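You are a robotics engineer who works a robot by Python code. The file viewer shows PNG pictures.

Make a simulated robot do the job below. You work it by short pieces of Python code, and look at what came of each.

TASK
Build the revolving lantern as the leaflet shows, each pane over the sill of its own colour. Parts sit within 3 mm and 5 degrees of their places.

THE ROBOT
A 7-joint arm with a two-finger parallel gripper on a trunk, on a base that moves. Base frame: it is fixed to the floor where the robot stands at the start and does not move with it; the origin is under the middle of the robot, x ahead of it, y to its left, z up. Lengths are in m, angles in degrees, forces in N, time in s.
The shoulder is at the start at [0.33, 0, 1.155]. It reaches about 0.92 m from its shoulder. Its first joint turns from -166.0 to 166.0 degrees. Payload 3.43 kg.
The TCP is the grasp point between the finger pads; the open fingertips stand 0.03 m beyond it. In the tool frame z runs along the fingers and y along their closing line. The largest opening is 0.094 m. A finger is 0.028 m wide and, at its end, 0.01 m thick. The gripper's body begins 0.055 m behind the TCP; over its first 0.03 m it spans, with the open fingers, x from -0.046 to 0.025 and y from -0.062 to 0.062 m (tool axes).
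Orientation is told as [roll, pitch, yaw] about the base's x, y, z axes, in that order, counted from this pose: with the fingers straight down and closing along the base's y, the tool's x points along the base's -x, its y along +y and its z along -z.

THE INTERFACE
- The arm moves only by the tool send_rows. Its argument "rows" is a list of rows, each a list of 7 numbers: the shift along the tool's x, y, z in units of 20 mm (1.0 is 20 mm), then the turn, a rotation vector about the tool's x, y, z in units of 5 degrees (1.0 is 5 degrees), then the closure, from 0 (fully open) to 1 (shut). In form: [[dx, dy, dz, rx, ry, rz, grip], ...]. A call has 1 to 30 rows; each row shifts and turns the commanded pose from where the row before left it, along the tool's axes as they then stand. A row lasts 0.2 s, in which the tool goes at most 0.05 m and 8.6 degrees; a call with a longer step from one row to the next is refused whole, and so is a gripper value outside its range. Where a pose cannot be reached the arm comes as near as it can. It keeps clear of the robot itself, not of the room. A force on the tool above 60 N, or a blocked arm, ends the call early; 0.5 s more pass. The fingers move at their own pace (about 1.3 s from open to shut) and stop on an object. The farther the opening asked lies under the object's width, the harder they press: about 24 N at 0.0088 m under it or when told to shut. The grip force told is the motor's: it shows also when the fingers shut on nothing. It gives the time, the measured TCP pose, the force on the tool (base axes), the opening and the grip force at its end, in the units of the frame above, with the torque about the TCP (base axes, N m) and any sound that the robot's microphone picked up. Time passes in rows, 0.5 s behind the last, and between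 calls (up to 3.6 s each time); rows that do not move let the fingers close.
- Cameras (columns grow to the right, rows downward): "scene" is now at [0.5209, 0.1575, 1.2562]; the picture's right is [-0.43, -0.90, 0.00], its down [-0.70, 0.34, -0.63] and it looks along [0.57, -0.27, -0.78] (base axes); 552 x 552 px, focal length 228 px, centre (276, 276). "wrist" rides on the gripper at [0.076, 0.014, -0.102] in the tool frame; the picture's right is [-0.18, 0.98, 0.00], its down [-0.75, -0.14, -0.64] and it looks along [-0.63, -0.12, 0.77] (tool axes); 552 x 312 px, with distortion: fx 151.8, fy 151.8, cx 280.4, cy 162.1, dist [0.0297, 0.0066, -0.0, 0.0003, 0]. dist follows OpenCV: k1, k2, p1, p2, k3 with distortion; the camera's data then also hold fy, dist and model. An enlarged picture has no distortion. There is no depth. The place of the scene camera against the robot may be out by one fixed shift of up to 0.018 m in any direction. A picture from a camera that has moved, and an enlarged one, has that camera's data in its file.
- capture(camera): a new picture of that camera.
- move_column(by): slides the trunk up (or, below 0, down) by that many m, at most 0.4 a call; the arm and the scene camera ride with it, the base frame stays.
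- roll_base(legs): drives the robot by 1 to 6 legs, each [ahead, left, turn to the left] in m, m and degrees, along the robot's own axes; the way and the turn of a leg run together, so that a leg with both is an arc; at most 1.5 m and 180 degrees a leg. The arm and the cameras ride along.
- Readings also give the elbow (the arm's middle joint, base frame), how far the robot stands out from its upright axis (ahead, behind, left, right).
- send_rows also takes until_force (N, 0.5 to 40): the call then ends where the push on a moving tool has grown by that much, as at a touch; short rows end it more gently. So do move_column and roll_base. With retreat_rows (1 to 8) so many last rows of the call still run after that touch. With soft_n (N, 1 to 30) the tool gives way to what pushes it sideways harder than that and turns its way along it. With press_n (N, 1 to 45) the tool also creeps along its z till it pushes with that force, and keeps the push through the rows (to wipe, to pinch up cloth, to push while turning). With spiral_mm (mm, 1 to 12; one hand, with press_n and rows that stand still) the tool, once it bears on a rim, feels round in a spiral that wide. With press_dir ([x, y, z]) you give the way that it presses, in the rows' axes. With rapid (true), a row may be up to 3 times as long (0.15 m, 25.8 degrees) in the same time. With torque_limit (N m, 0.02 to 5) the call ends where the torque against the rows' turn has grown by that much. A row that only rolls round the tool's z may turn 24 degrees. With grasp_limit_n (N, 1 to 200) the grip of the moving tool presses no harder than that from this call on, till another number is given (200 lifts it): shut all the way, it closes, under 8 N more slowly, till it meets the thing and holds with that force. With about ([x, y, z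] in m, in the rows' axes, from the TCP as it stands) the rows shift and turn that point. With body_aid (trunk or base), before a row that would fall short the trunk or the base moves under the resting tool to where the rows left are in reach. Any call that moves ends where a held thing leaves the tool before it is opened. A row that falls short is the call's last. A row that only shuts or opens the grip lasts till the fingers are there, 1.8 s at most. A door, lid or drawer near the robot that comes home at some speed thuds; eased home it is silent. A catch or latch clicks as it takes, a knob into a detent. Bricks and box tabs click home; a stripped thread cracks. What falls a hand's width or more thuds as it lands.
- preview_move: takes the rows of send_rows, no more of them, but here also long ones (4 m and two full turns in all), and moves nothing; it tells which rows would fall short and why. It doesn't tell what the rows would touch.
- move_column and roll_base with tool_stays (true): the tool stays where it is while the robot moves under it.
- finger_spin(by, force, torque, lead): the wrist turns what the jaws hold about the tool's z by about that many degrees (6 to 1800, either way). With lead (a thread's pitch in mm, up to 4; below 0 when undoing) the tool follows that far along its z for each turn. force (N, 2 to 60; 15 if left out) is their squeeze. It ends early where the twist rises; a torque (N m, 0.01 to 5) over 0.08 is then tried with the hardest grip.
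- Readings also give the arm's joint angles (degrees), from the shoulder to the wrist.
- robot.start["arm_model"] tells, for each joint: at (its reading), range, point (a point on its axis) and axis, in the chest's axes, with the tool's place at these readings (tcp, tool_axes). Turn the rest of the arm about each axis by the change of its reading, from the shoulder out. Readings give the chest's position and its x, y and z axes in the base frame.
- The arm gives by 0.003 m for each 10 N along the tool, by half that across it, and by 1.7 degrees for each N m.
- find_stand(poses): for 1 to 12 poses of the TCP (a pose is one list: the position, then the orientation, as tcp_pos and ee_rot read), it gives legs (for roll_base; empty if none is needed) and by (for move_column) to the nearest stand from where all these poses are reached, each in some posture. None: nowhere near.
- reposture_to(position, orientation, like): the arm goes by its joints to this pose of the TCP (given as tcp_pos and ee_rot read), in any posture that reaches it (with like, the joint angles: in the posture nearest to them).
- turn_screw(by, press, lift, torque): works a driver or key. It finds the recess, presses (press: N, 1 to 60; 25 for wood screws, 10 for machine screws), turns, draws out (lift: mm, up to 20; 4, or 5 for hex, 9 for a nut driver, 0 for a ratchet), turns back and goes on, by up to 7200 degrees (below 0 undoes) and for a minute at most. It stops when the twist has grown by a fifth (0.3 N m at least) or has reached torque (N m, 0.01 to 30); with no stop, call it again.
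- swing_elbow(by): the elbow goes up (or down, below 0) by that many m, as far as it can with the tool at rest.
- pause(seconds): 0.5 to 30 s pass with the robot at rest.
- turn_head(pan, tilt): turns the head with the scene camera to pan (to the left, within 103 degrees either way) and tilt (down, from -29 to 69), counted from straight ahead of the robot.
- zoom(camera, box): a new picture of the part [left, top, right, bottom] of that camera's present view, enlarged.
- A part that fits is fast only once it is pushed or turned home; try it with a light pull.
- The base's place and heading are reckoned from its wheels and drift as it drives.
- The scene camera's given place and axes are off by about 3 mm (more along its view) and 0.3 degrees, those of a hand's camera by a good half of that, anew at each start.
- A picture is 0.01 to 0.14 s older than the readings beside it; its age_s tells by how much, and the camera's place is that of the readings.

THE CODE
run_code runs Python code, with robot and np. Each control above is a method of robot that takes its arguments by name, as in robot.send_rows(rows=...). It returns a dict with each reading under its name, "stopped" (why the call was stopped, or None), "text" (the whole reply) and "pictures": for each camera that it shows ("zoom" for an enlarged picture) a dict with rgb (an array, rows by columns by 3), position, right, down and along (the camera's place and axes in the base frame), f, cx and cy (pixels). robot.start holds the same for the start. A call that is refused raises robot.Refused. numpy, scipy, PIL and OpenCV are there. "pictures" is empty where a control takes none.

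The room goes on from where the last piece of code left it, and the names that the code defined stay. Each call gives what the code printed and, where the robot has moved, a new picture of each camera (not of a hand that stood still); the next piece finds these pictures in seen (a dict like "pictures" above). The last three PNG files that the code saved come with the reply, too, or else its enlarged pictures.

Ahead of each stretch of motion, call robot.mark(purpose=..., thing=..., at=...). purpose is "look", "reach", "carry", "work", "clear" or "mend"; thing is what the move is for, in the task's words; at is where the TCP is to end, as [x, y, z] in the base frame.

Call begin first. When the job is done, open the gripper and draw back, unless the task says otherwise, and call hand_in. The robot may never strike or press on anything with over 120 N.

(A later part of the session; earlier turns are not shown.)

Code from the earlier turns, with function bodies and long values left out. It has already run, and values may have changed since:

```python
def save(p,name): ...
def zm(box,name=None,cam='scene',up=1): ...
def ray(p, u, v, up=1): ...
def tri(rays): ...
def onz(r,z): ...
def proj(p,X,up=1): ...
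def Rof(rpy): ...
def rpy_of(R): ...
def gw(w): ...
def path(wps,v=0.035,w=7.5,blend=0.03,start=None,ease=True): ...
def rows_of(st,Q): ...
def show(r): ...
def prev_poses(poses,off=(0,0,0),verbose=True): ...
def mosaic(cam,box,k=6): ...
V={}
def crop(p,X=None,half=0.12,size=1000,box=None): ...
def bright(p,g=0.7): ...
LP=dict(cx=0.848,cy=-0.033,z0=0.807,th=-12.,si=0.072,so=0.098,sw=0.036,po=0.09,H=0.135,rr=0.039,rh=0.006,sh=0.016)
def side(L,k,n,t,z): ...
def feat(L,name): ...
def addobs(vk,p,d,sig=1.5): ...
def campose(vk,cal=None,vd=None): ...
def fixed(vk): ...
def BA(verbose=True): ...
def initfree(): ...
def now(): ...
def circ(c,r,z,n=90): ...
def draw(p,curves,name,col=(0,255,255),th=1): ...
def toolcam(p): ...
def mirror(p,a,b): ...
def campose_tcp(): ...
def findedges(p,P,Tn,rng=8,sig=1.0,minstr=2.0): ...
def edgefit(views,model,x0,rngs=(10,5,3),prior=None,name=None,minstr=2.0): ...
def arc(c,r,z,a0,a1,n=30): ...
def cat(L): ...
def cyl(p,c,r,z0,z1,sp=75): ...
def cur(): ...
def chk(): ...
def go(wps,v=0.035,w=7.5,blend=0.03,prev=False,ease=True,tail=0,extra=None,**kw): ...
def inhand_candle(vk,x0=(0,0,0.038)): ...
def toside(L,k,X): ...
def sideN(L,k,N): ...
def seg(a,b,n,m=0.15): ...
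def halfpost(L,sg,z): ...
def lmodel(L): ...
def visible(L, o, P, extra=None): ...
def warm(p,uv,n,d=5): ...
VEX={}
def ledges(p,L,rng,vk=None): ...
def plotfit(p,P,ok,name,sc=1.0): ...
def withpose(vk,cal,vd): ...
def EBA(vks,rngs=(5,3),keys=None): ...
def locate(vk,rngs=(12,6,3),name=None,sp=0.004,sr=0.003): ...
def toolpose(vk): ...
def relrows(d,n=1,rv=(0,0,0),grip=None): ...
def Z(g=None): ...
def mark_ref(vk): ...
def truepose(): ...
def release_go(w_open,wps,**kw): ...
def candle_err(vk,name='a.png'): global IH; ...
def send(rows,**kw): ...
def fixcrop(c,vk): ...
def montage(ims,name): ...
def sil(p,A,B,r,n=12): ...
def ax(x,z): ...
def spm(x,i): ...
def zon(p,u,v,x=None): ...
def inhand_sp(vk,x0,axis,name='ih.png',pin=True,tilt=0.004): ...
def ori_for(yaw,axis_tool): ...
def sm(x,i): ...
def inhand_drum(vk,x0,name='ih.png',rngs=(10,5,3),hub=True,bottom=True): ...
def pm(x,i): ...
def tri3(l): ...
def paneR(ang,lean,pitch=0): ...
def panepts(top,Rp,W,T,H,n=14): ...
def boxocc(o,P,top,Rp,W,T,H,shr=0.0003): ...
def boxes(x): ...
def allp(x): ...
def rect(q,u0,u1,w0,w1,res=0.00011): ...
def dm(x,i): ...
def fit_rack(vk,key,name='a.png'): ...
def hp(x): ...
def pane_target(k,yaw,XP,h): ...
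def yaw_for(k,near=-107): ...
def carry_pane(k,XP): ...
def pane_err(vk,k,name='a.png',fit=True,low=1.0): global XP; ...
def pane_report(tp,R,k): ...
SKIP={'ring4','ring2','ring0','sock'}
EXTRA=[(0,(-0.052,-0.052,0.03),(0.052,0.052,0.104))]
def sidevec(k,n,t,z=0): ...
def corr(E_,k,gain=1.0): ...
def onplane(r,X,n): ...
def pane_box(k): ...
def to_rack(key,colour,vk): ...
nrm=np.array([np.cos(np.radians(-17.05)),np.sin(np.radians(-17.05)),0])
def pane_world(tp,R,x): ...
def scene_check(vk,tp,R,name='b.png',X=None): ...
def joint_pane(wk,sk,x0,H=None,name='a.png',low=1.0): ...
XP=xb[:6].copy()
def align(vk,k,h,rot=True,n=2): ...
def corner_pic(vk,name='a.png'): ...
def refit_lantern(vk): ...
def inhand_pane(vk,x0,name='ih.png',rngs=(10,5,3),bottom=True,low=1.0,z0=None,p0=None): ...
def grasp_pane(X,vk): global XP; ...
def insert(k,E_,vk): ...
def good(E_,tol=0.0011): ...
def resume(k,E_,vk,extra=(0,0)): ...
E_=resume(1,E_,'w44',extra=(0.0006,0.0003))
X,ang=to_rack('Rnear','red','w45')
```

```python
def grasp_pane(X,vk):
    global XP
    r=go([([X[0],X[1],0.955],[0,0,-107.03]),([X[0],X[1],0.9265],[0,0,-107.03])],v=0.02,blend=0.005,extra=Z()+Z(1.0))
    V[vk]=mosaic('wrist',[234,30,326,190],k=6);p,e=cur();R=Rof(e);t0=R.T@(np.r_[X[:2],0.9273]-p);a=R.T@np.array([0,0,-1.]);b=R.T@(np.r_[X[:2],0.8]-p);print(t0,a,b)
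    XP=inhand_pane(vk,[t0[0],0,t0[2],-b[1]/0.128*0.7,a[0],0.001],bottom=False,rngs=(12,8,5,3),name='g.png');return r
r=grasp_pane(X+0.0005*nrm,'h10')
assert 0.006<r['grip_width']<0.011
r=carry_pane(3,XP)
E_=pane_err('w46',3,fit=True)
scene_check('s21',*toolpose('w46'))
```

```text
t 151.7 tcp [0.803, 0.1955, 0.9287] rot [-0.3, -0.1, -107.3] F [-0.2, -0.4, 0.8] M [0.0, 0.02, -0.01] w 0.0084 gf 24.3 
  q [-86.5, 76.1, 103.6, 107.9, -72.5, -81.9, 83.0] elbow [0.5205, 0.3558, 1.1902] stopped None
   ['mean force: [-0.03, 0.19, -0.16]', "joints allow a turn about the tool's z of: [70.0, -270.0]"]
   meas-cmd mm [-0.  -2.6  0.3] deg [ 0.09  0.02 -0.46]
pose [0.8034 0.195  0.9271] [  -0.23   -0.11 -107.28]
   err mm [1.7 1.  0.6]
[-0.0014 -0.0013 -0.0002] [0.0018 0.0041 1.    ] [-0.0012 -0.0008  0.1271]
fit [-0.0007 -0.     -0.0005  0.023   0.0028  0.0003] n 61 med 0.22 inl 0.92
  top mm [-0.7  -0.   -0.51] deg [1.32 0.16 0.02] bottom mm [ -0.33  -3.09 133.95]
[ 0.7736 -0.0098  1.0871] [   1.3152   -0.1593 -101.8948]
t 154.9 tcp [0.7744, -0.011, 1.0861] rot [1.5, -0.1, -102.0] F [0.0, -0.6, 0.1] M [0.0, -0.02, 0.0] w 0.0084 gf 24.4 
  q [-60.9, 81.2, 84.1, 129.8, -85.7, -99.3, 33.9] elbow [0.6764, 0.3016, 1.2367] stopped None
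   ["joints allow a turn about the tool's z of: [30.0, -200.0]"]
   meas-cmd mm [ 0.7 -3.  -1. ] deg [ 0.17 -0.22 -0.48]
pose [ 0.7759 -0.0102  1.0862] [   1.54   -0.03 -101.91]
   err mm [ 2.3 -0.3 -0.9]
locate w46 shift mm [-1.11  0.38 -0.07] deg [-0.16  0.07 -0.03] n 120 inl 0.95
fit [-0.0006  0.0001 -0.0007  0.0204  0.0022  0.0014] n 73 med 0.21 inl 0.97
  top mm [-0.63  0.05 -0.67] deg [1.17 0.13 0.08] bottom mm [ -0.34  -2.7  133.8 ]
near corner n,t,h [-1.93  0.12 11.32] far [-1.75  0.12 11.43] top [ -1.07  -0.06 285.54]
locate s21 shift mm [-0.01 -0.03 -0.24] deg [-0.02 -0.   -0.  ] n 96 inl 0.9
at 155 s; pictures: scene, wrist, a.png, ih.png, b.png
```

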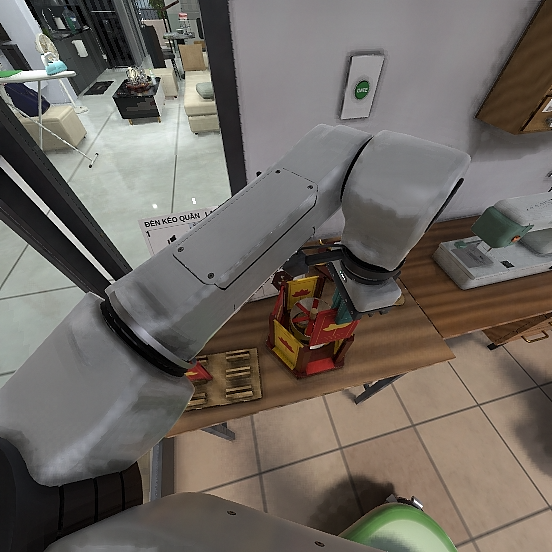

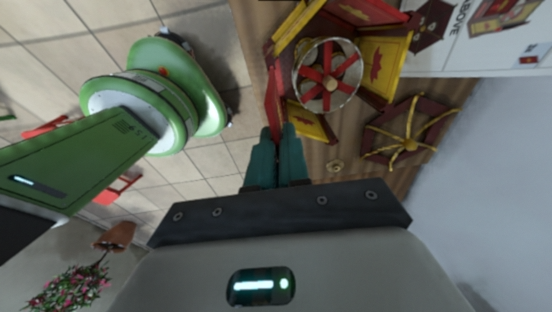

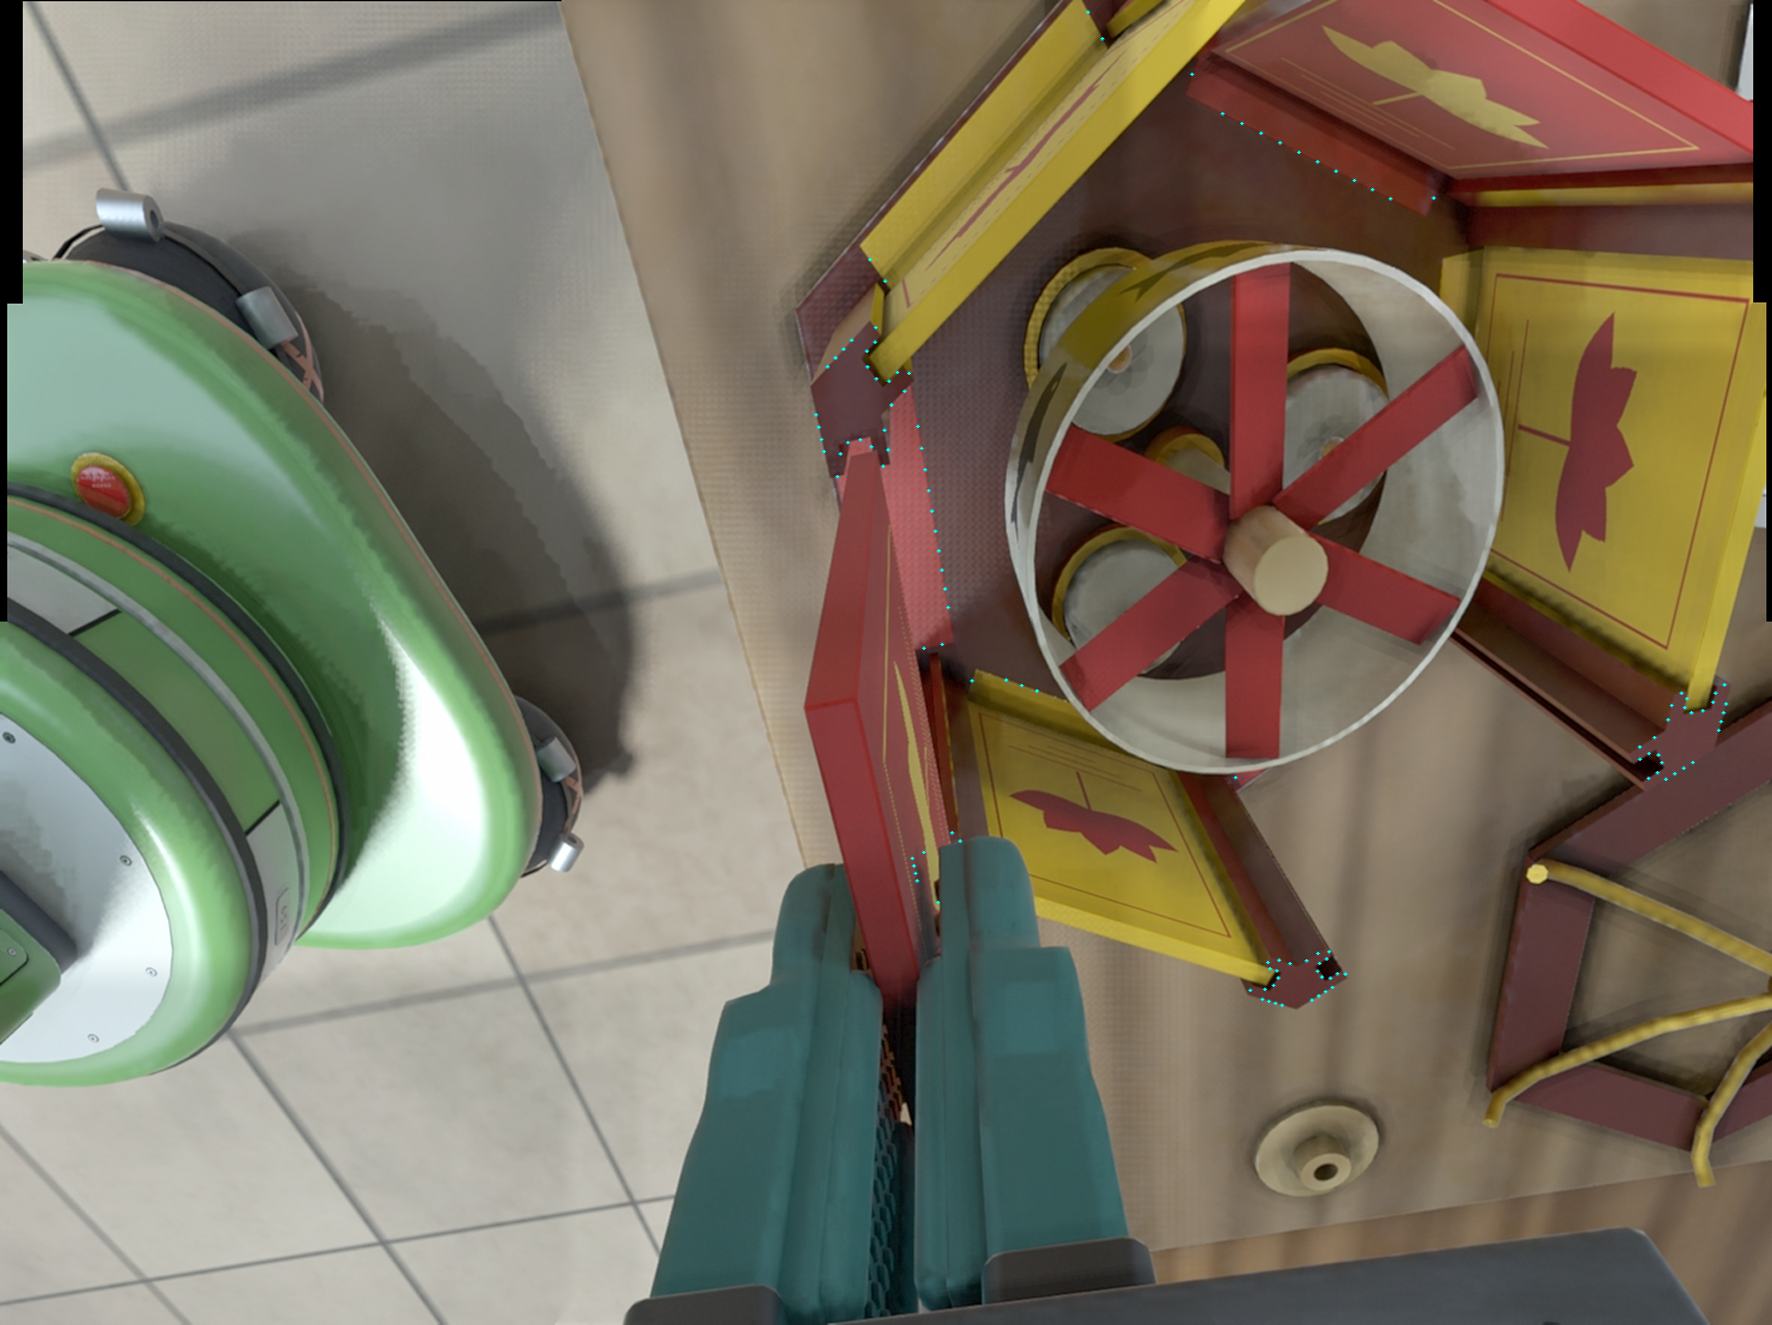

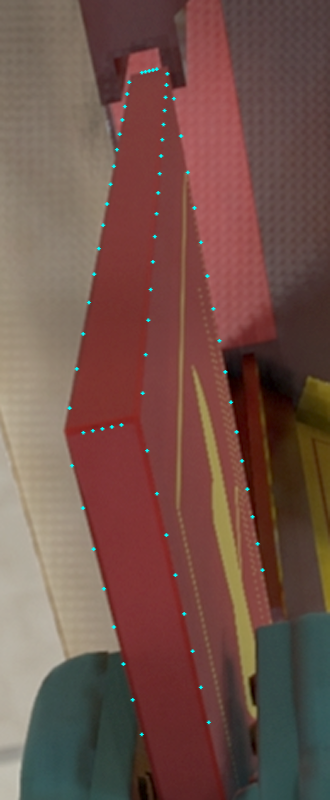

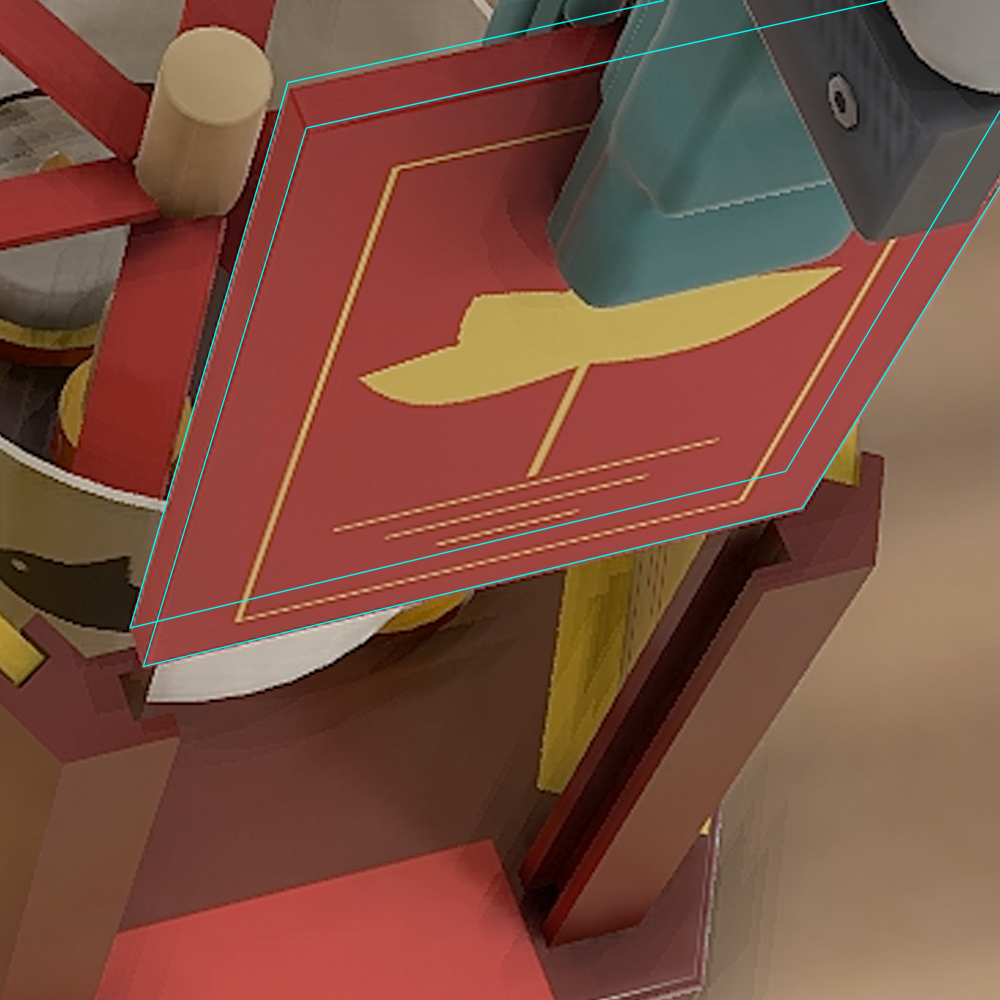

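```python
r=align('w46',3,0.007,rot=False)
E_=pane_err('w47',3,name=None,fit=False);corner_pic('w47','c.png')
if good(E_,0.0014): E_=insert(3,E_,'w48')
```

```text
shift [-1.77  0.49 -4.38] turn [0. 0. 0.]
t 155.6 tcp [0.772, -0.0079, 1.0804] rot [1.5, -0.2, -102.1] F [0.3, 0.2, -0.2] M [0.03, -0.04, 0.0] w 0.0084 gf 24.3 
  q [-61.5, 80.7, 84.7, 130.2, -85.0, -99.0, 34.2] elbow [0.6719, 0.3035, 1.2321] stopped None
   ["joints allow a turn about the tool's z of: [40.0, -200.0]"]
   meas-cmd mm [-1.4 -2.7 -2.2] deg [-0.   -0.19 -0.43]
locate w47 shift mm [0.93 0.62 0.48] deg [-0.05  0.07 -0.15] n 115 inl 0.95
near corner n,t,h [ 0.27 -0.56  6.11] far [ 0.56 -0.56  6.33] top [  1.14  -0.89 280.38]
t 159.7 tcp [0.7714, -0.0089, 1.0068] rot [1.5, -0.1, -102.0] F [1.4, 0.8, 1.5] M [0.09, -0.03, 0.03] w 0.0084 gf 23.7 
  q [-63.4, 75.5, 94.7, 129.2, -74.6, -94.5, 36.3] elbow [0.6535, 0.3022, 1.1917] stopped stopped in row 12: the force on the tool changed by as much as was asked; the commanded pose now lies on the row's line, as far along as the tool got
   ["joints allow a turn about the tool's z of: [70.0, -210.0]", "stopped in row 12: the force on the tool changed by as much as was asked; the commanded pose now lies on the row's line, as far along as the tool got"]
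   meas-cmd mm [-1.2 -2.3 -2.2] deg [-0.04 -0.25 -0.51]
locate w48 shift mm [-0.16  0.74  0.24] deg [-0.    0.07  0.08] n 95 inl 0.96
near corner n,t,h [  0.82  -0.57 -67.65] far [  0.87  -0.57 -67.48] top [  1.72  -0.83 206.59]
at 160 s; pictures: scene, wrist, c.png, a.png
```

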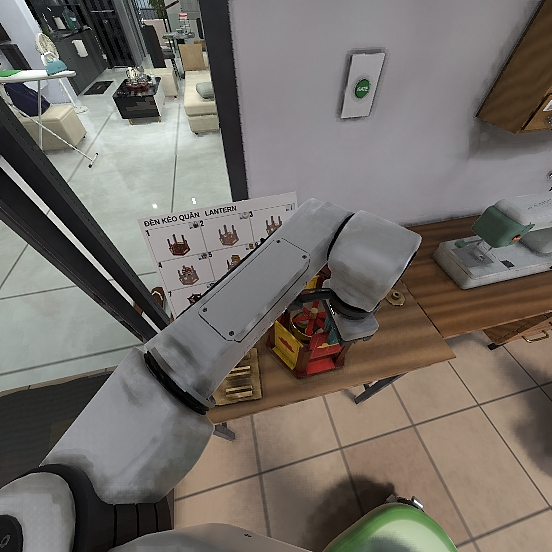

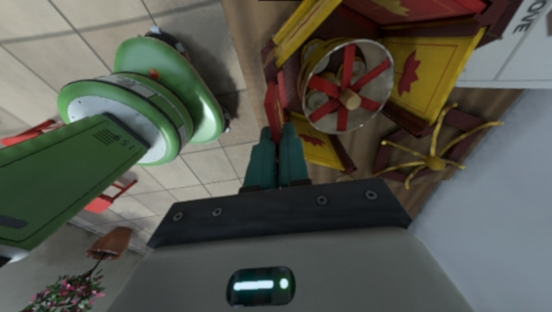

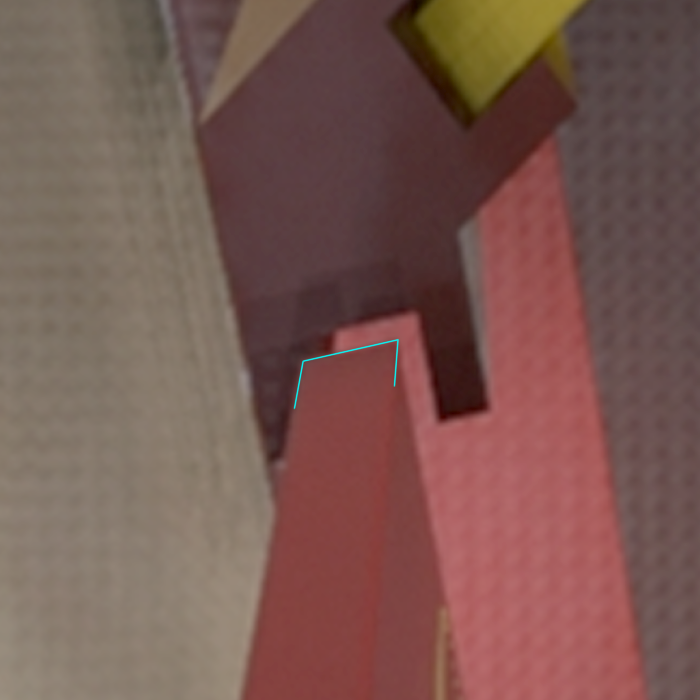

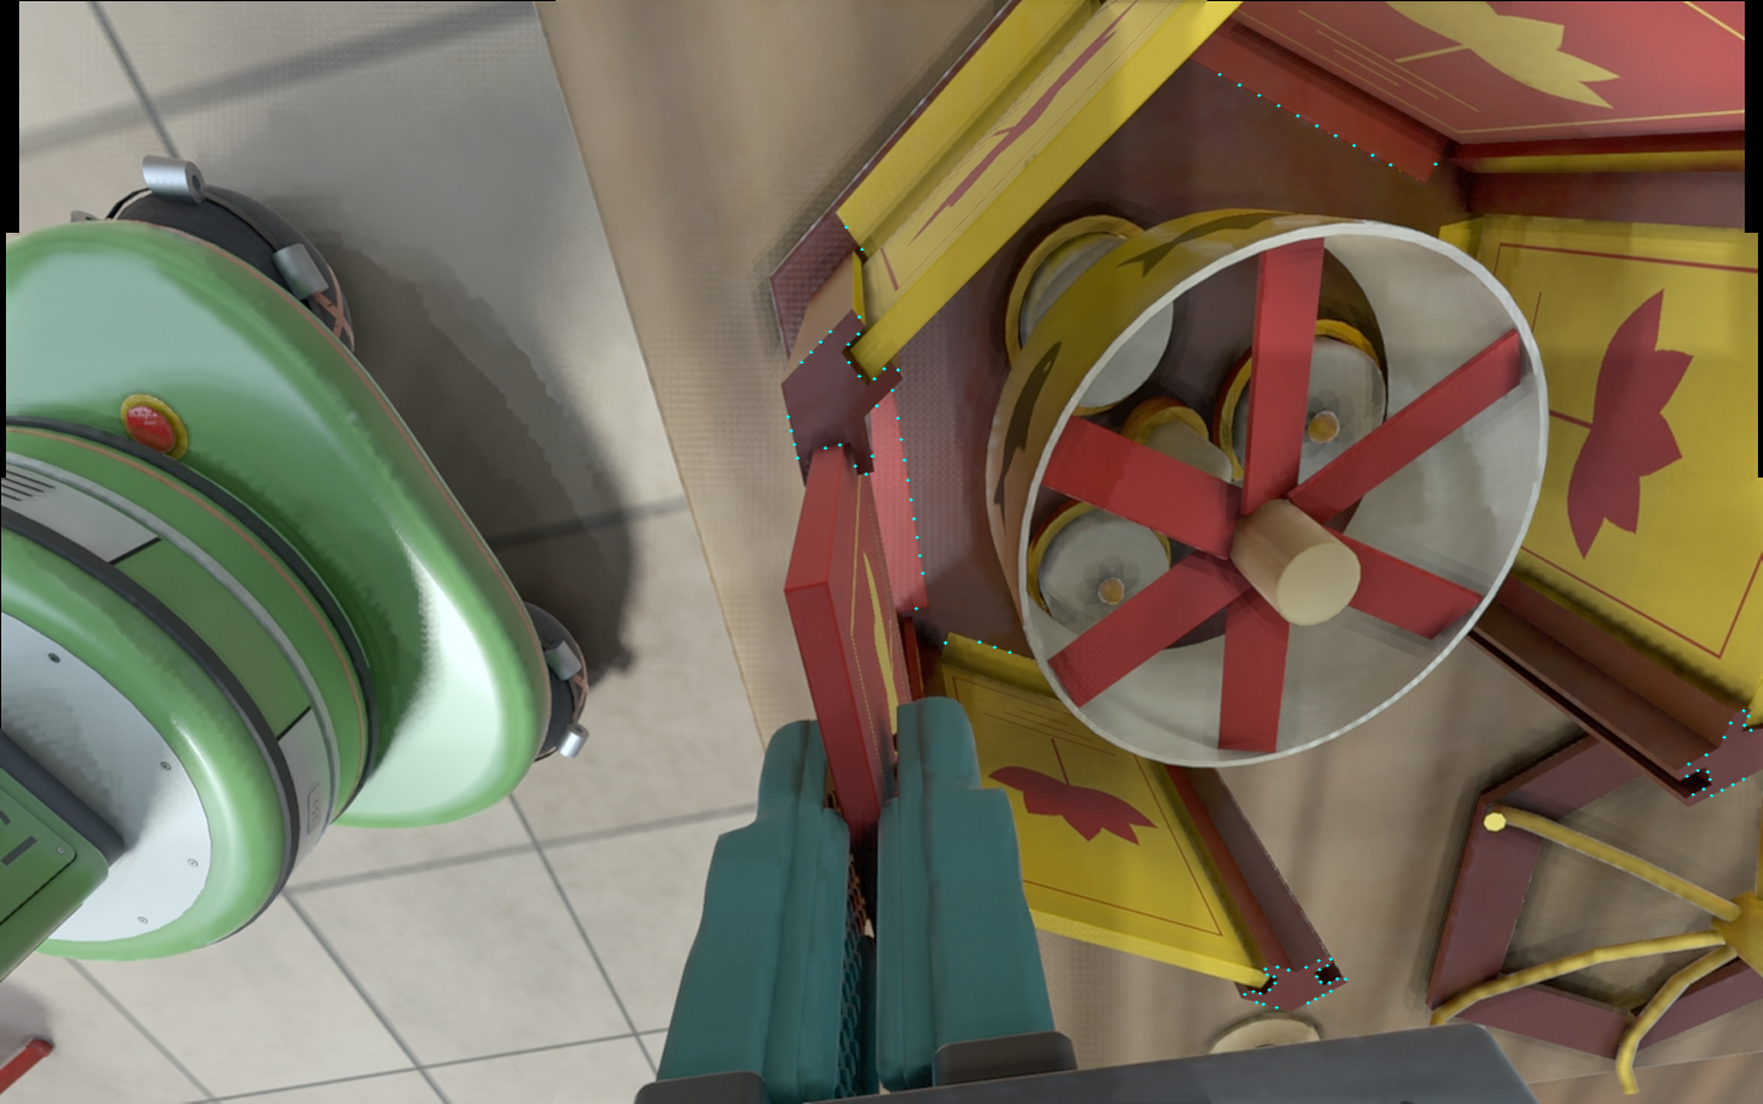

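```python
E_=resume(3,E_,'w49')
```

```text
t 163.5 tcp [0.773, -0.0101, 0.9401] rot [1.5, -0.1, -102.0] F [0.8, 3.2, 1.6] M [0.07, 0.02, 0.02] w 0.0084 gf 23.5 
  q [-64.6, 70.5, 103.3, 125.5, -65.4, -90.0, 39.0] elbow [0.6444, 0.295, 1.1555] stopped stopped in row 8: the force on the tool changed by as much as was asked; the commanded pose now lies on the row's line, as far along as the tool got
   ["joints allow a turn about the tool's z of: [90.0, -220.0]", "stopped in row 8: the force on the tool changed by as much as was asked; the commanded pose now lies on the row's line, as far along as the tool got"]
   meas-cmd mm [-0.8 -3.9 -2.2] deg [ 0.06 -0.2  -0.49]
locate w49 shift mm [0.13 1.35 0.31] deg [-0.07  0.01 -0.11] n 50 inl 0.98
near corner n,t,h [  -1.18    0.95 -135.51] far [  -0.86    0.95 -135.39] top [ -0.13   0.77 138.71]
at 164 s; pictures: scene, wrist, a.png
```

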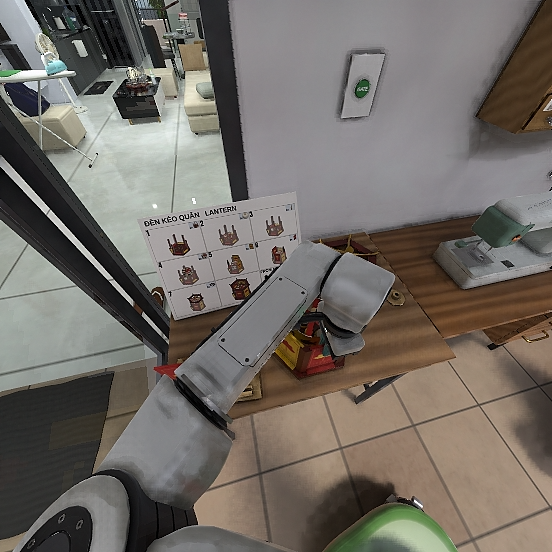

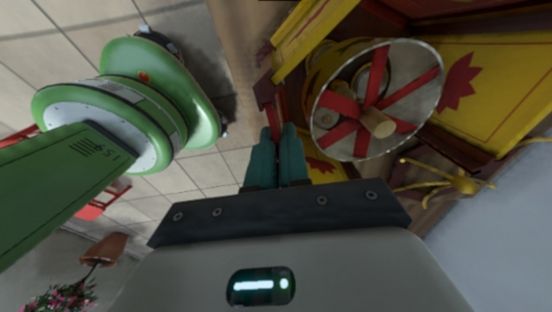

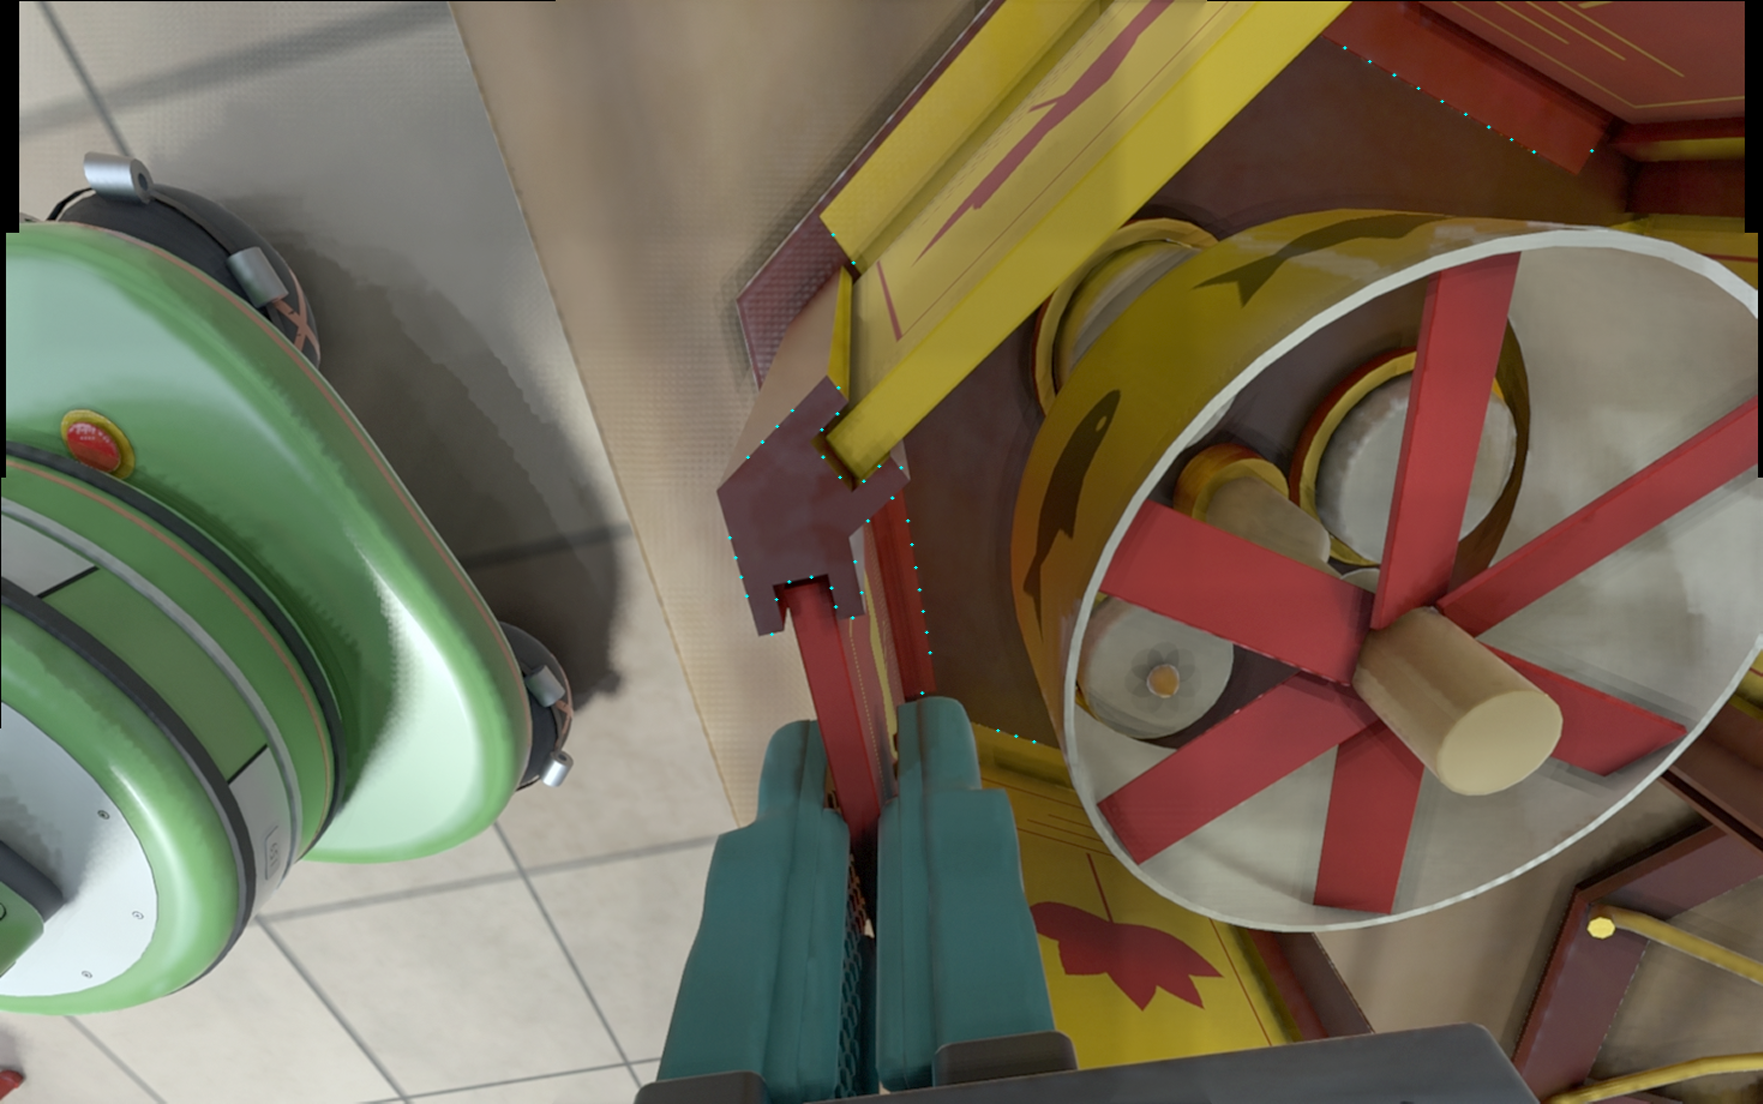

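```python
EXTRA.append(pane_box(3))
X,ang=to_rack('Lmid','red','w50')
refit_lantern('s22')
```

```text
t 167.5 tcp [0.8722, 0.2876, 0.9689] rot [-0.1, -0.1, -106.8] F [0.1, -0.3, 0.2] M [-0.01, -0.01, -0.01] w 0.0226 gf 0.0 
  q [-81.8, 78.7, 94.7, 87.4, -78.9, -85.0, 100.2] elbow [0.5548, 0.3526, 1.2075] stopped None
   ["joints allow a turn about the tool's z of: [70.0, -280.0]"]
   meas-cmd mm [-1.3 -3.3 -0.9] deg [-0.02 -0.04 -0.27]
pose [0.8737 0.2887 0.9686] [  -0.13   -0.12 -106.82]
   err mm [-2.9  1.5  0.6]
fit [  0.8721   0.2888   0.9268 -17.0903  -1.8399] n 64 med 0.23 inl 1.0
slot seen - stored mm [-0.7  0.4 -0.2]
lantern [  0.8588  -0.029  -11.7051] moved [-0.63 -0.34  0.2 ] n 161 inl 0.89
at 168 s; pictures: scene, wrist, a.png, b.png
```

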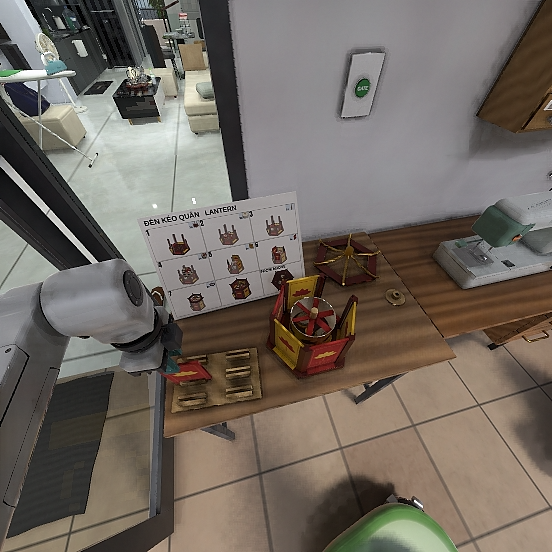

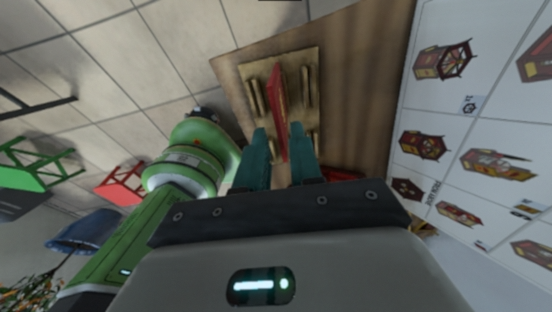

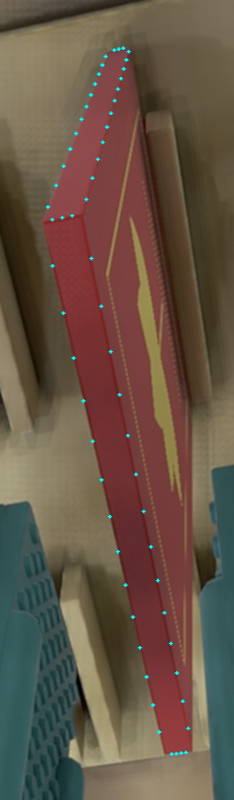

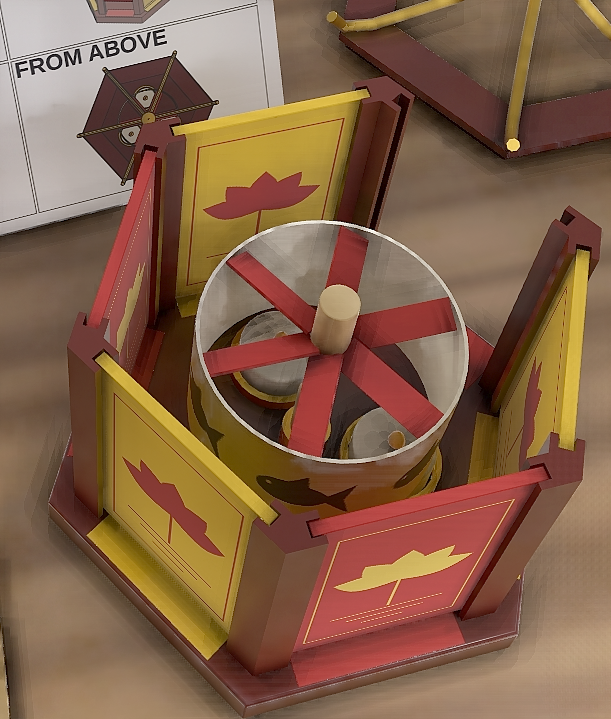

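```python
r=grasp_pane(X-0.0003*nrm,'h11')
assert 0.006<r['grip_width']<0.011
r=carry_pane(5,XP)
E_=pane_err('w51',5,fit=True)
scene_check('s23',*toolpose('w51'))
```

```text
t 169.6 tcp [0.876, 0.2859, 0.9264] rot [0.0, 0.5, -107.3] F [-0.5, -0.5, 0.9] M [0.02, 0.01, 0.01] w 0.0087 gf 24.1 
  q [-80.8, 75.6, 97.5, 84.8, -75.8, -81.4, 101.1] elbow [0.555, 0.3484, 1.1935] stopped None
   ['mean force: [0.07, -0.13, 0.09]', "joints allow a turn about the tool's z of: [70.0, -290.0]"]
   meas-cmd mm [-0.6 -3.3  1.3] deg [ 0.37 -0.24 -0.59]
pose [0.8763 0.2876 0.9287] [   0.08    0.43 -107.35]
   err mm [ 0.7 -0.   2.2]
[-0.0002 -0.0007  0.0014] [-0.0075 -0.0014  1.    ] [-0.0012 -0.0008  0.1287]
fit [ 0.0001 -0.0002  0.0007  0.008  -0.0081  0.0044] n 63 med 0.24 inl 0.97
  top mm [ 0.15 -0.19  0.73] deg [ 0.46 -0.46  0.25] bottom mm [ -0.94  -1.27 135.22]
[ 0.8864 -0.1127  1.0884] [   0.4587    0.4615 -161.449 ]
t 174.0 tcp [0.8876, -0.1103, 1.089] rot [0.9, 0.2, -161.2] F [0.6, 0.7, 0.4] M [-0.01, 0.0, -0.01] w 0.0087 gf 23.5 
  q [-38.5, 83.7, 83.9, 104.6, -85.3, -96.5, 95.8] elbow [0.7741, 0.1979, 1.2519] stopped None
   ["joints allow a turn about the tool's z of: [70.0, -270.0]"]
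   meas-cmd mm [-5.3 -2.8 -0.2] deg [-0.27 -0.08 -0.33]
pose [ 0.8864 -0.1111  1.0894] [   1.01    0.1  -161.19]
   err mm [0.  1.6 1. ]
locate w51 shift mm [ 1.57 -0.5  -0.12] deg [ 0.07 -0.01 -0.04] n 129 inl 0.96
fit [ 0.0004 -0.0001  0.0003  0.0057 -0.0077  0.0004] n 75 med 0.02 inl 1.0
  top mm [ 0.36 -0.07  0.26] deg [ 0.33 -0.44  0.02] bottom mm [ -0.68  -0.83 134.75]
near corner n,t,h [ 0.51  1.43 13.14] far [ 1.19  1.44 13.61] top [ -0.62   2.15 287.53]
locate s23 shift mm [ 0.13 -0.03 -0.12] deg [-0.    0.01  0.02] n 56 inl 0.84
at 174 s; pictures: scene, wrist, a.png, ih.png, b.png
```

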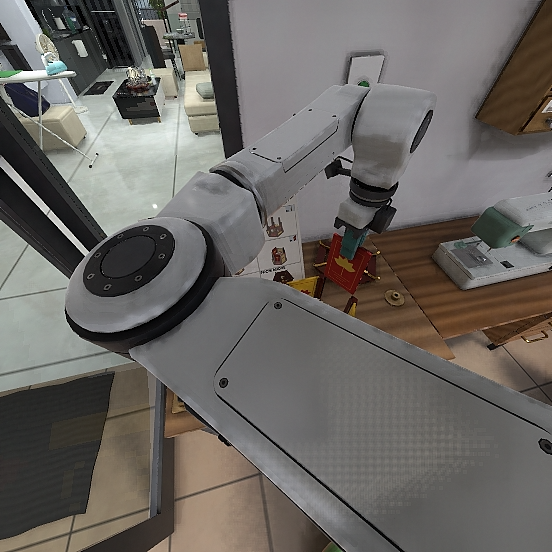

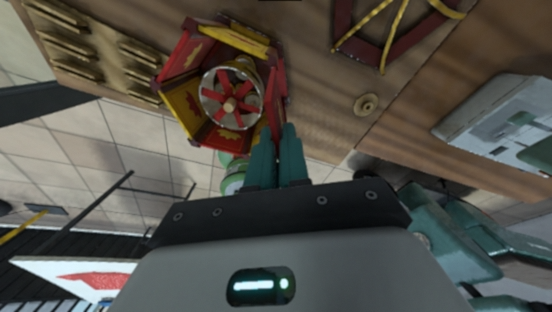

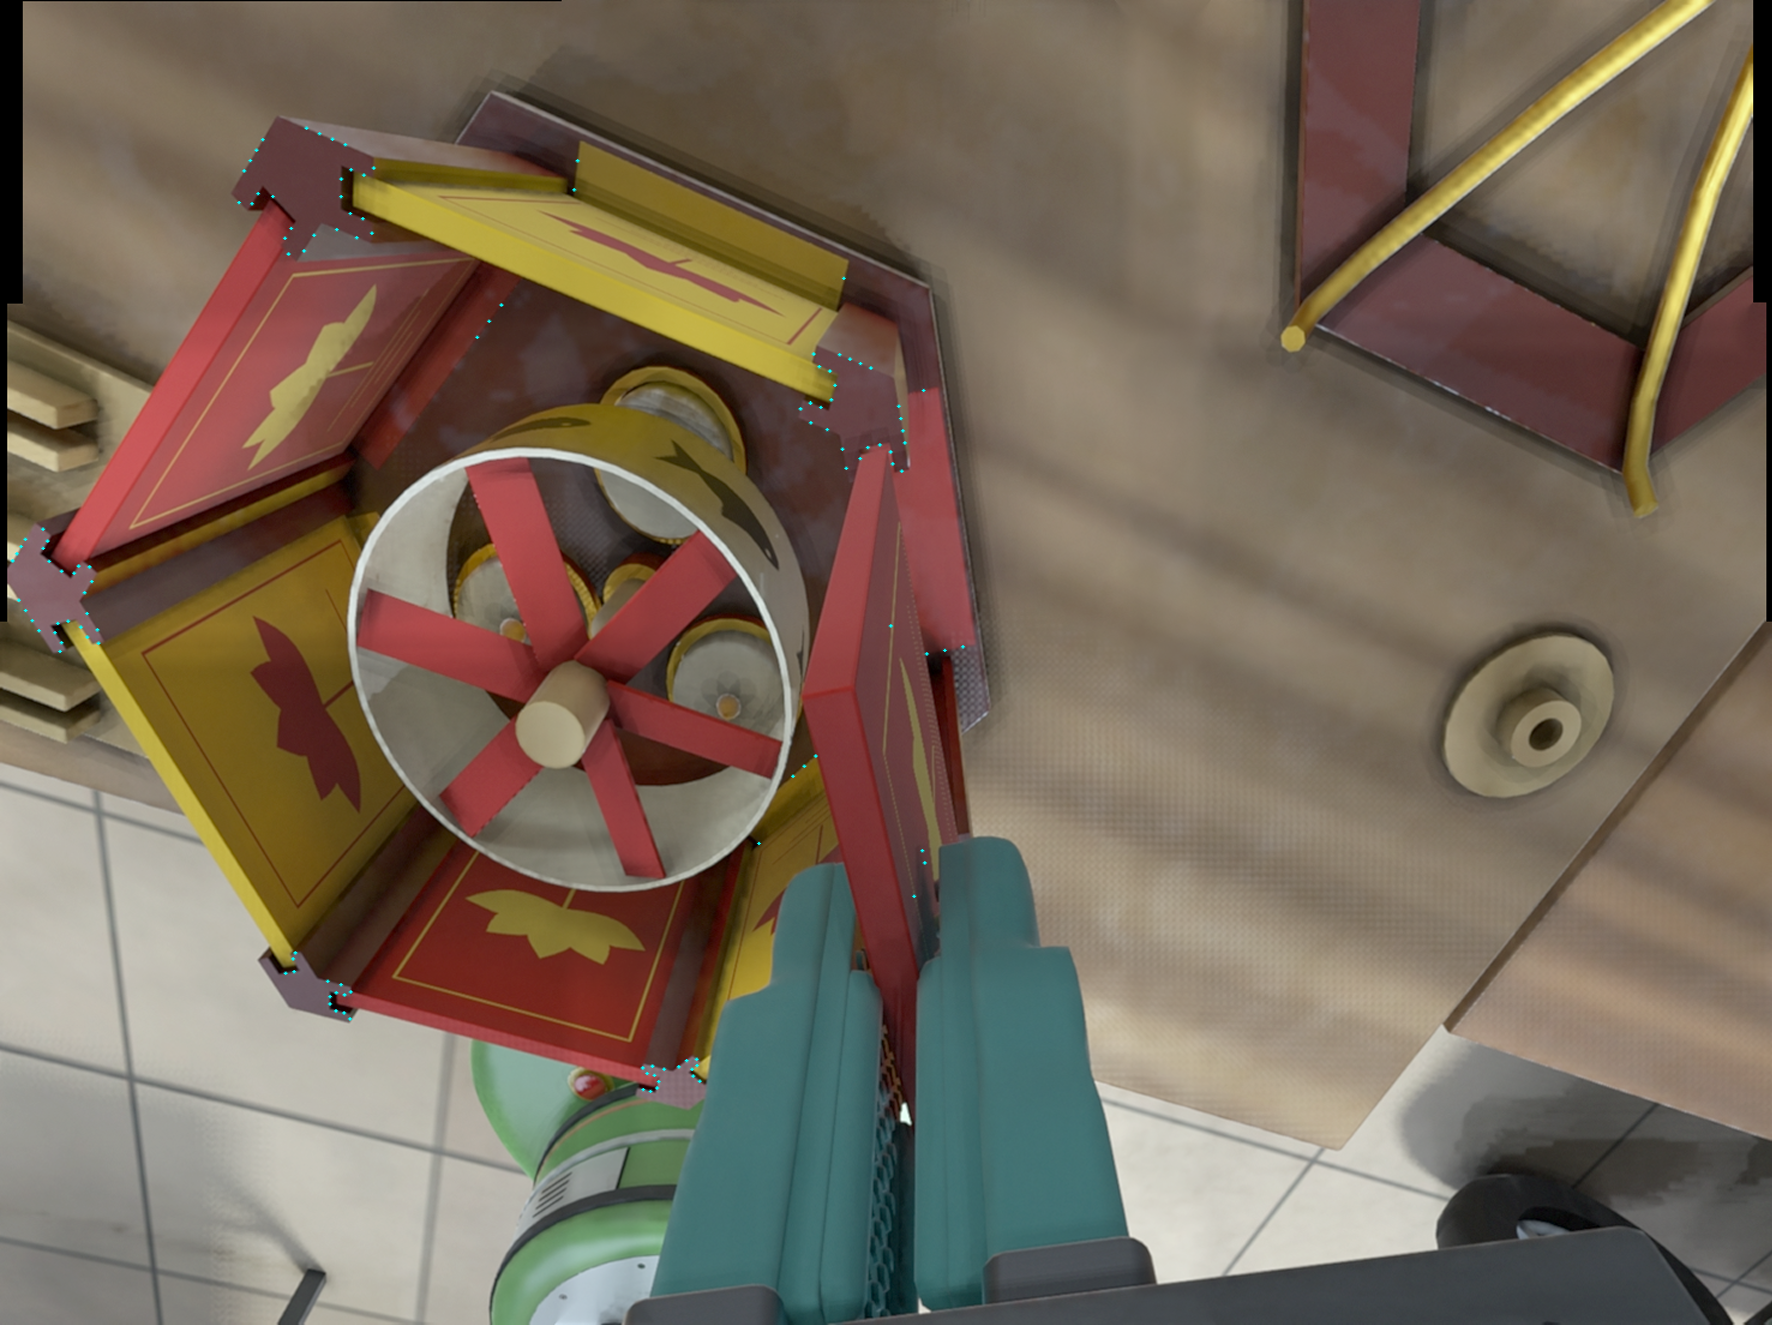

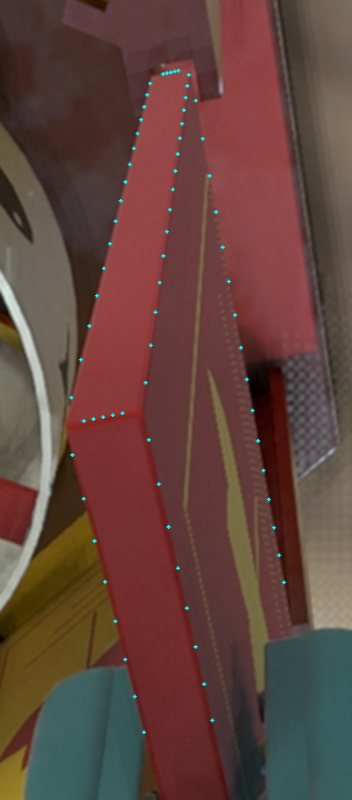

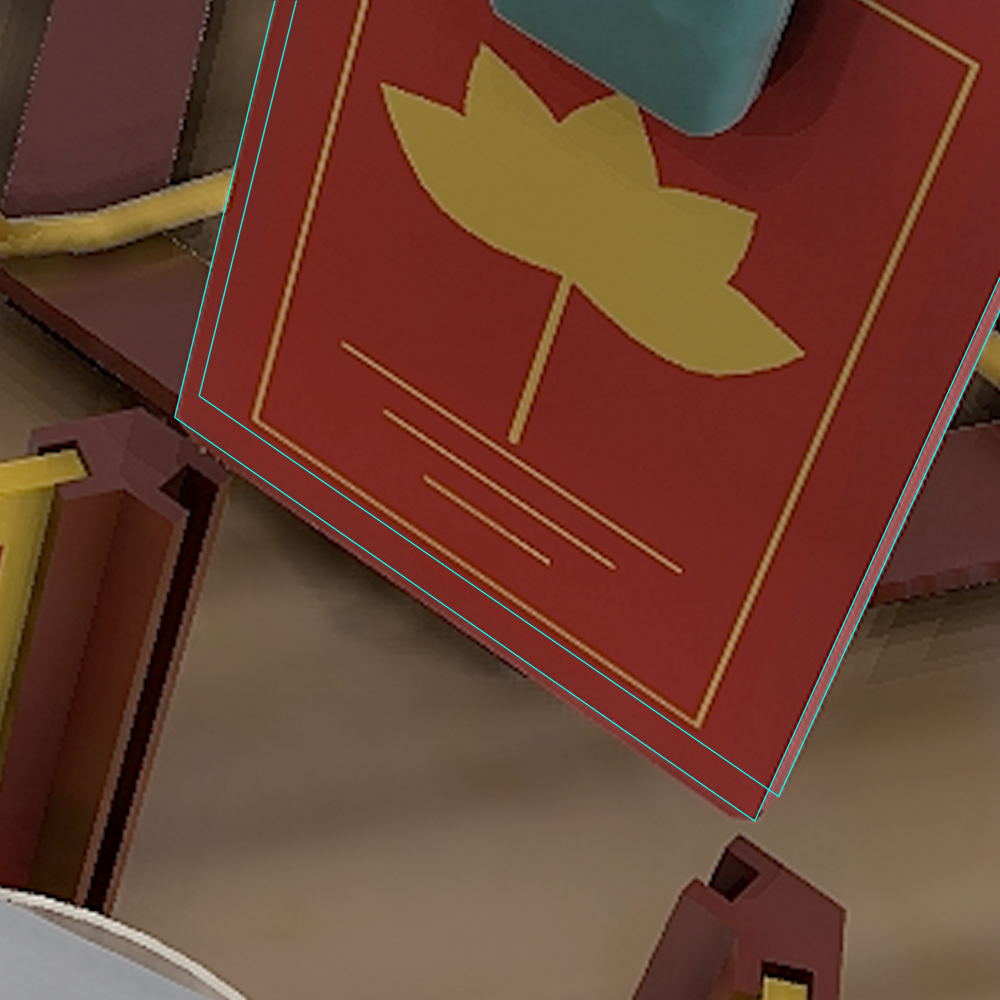

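```python
def insert(k,E_,vk):
    d,h,dyaw=corr(E_,k,0.7);top=E_[1]
    s=max(0.001,(h-0.0035)*0.5);rows=relrows(d+[0,0,-s],1);left=LP['H']+h-0.0035+0.003-s
    d2=sidevec(k,-top[0]*0.8,-top[1]*0.8)-d
    rows+=relrows([0,0,-0.016],4)+relrows(d2+[0,0,-(left-0.016)],13)
    r=send(rows,until_force=6)
    V[vk]=mosaic('wrist',[130,0,430,190],k=5);VEX[vk]=(list(EXTRA),set(SKIP))
    tp,R=locate(vk,name='a.png',rngs=(12,6,3));mark_ref(vk);return pane_report(tp,R,k)
r=align('w51',5,0.0075)
E_=pane_err('w52',5,name=None,fit=False);corner_pic('w52','c.png')
if good(E_,0.0015): E_=insert(5,E_,'w53')
```

```text
shift [-1.85 -1.26 -5.87] turn [ 0.69 -0.1  -0.45]
t 174.7 tcp [0.8868, -0.113, 1.0833] rot [-0.1, 0.5, -161.7] F [-1.0, 0.2, -0.8] M [-0.02, -0.01, 0.0] w 0.0087 gf 24.2 
  q [-37.8, 83.7, 84.6, 104.5, -84.7, -96.8, 95.7] elbow [0.7776, 0.1942, 1.2547] stopped None
   ["joints allow a turn about the tool's z of: [70.0, -270.0]"]
   meas-cmd mm [-3.  -3.8 -1.1] deg [ 0.21  0.09 -0.38]
locate w52 shift mm [-0.05  0.12  0.96] deg [-0.02 -0.   -0.08] n 134 inl 0.95
near corner n,t,h [-0.32  0.44  7.71] far [-0.46  0.44  7.77] top [  0.59   0.53 281.9 ]
t 181.6 tcp [0.8855, -0.1131, 0.9399] rot [0.3, 0.5, -161.6] F [-0.3, 0.9, 0.8] M [-0.05, 0.1, 0.0] w 0.0087 gf 23.9 
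  q [-38.7, 74.0, 97.2, 100.6, -72.3, -85.7, 98.1] elbow [0.762, 0.1953, 1.1793] stopped stopped in row 18: the force on the tool changed by as much as was asked; the commanded pose now lies on the row's line, as far along as the tool got
   ["joints allow a turn about the tool's z of: [70.0, -280.0]", "stopped in row 18: the force on the tool changed by as much as was asked; the commanded pose now lies on the row's line, as far along as the tool got"]
   meas-cmd mm [-3.5 -4.2 -1.1] deg [-0.02 -0.14 -0.38]
locate w53 shift mm [0.12 0.62 0.18] deg [-0.06 -0.08  0.04] n 31 inl 1.0
near corner n,t,h [   0.56    0.34 -135.97] far [   0.6     0.34 -136.21] top [  0.75  -0.03 138.07]
at 182 s; pictures: scene, wrist, c.png, a.png
```

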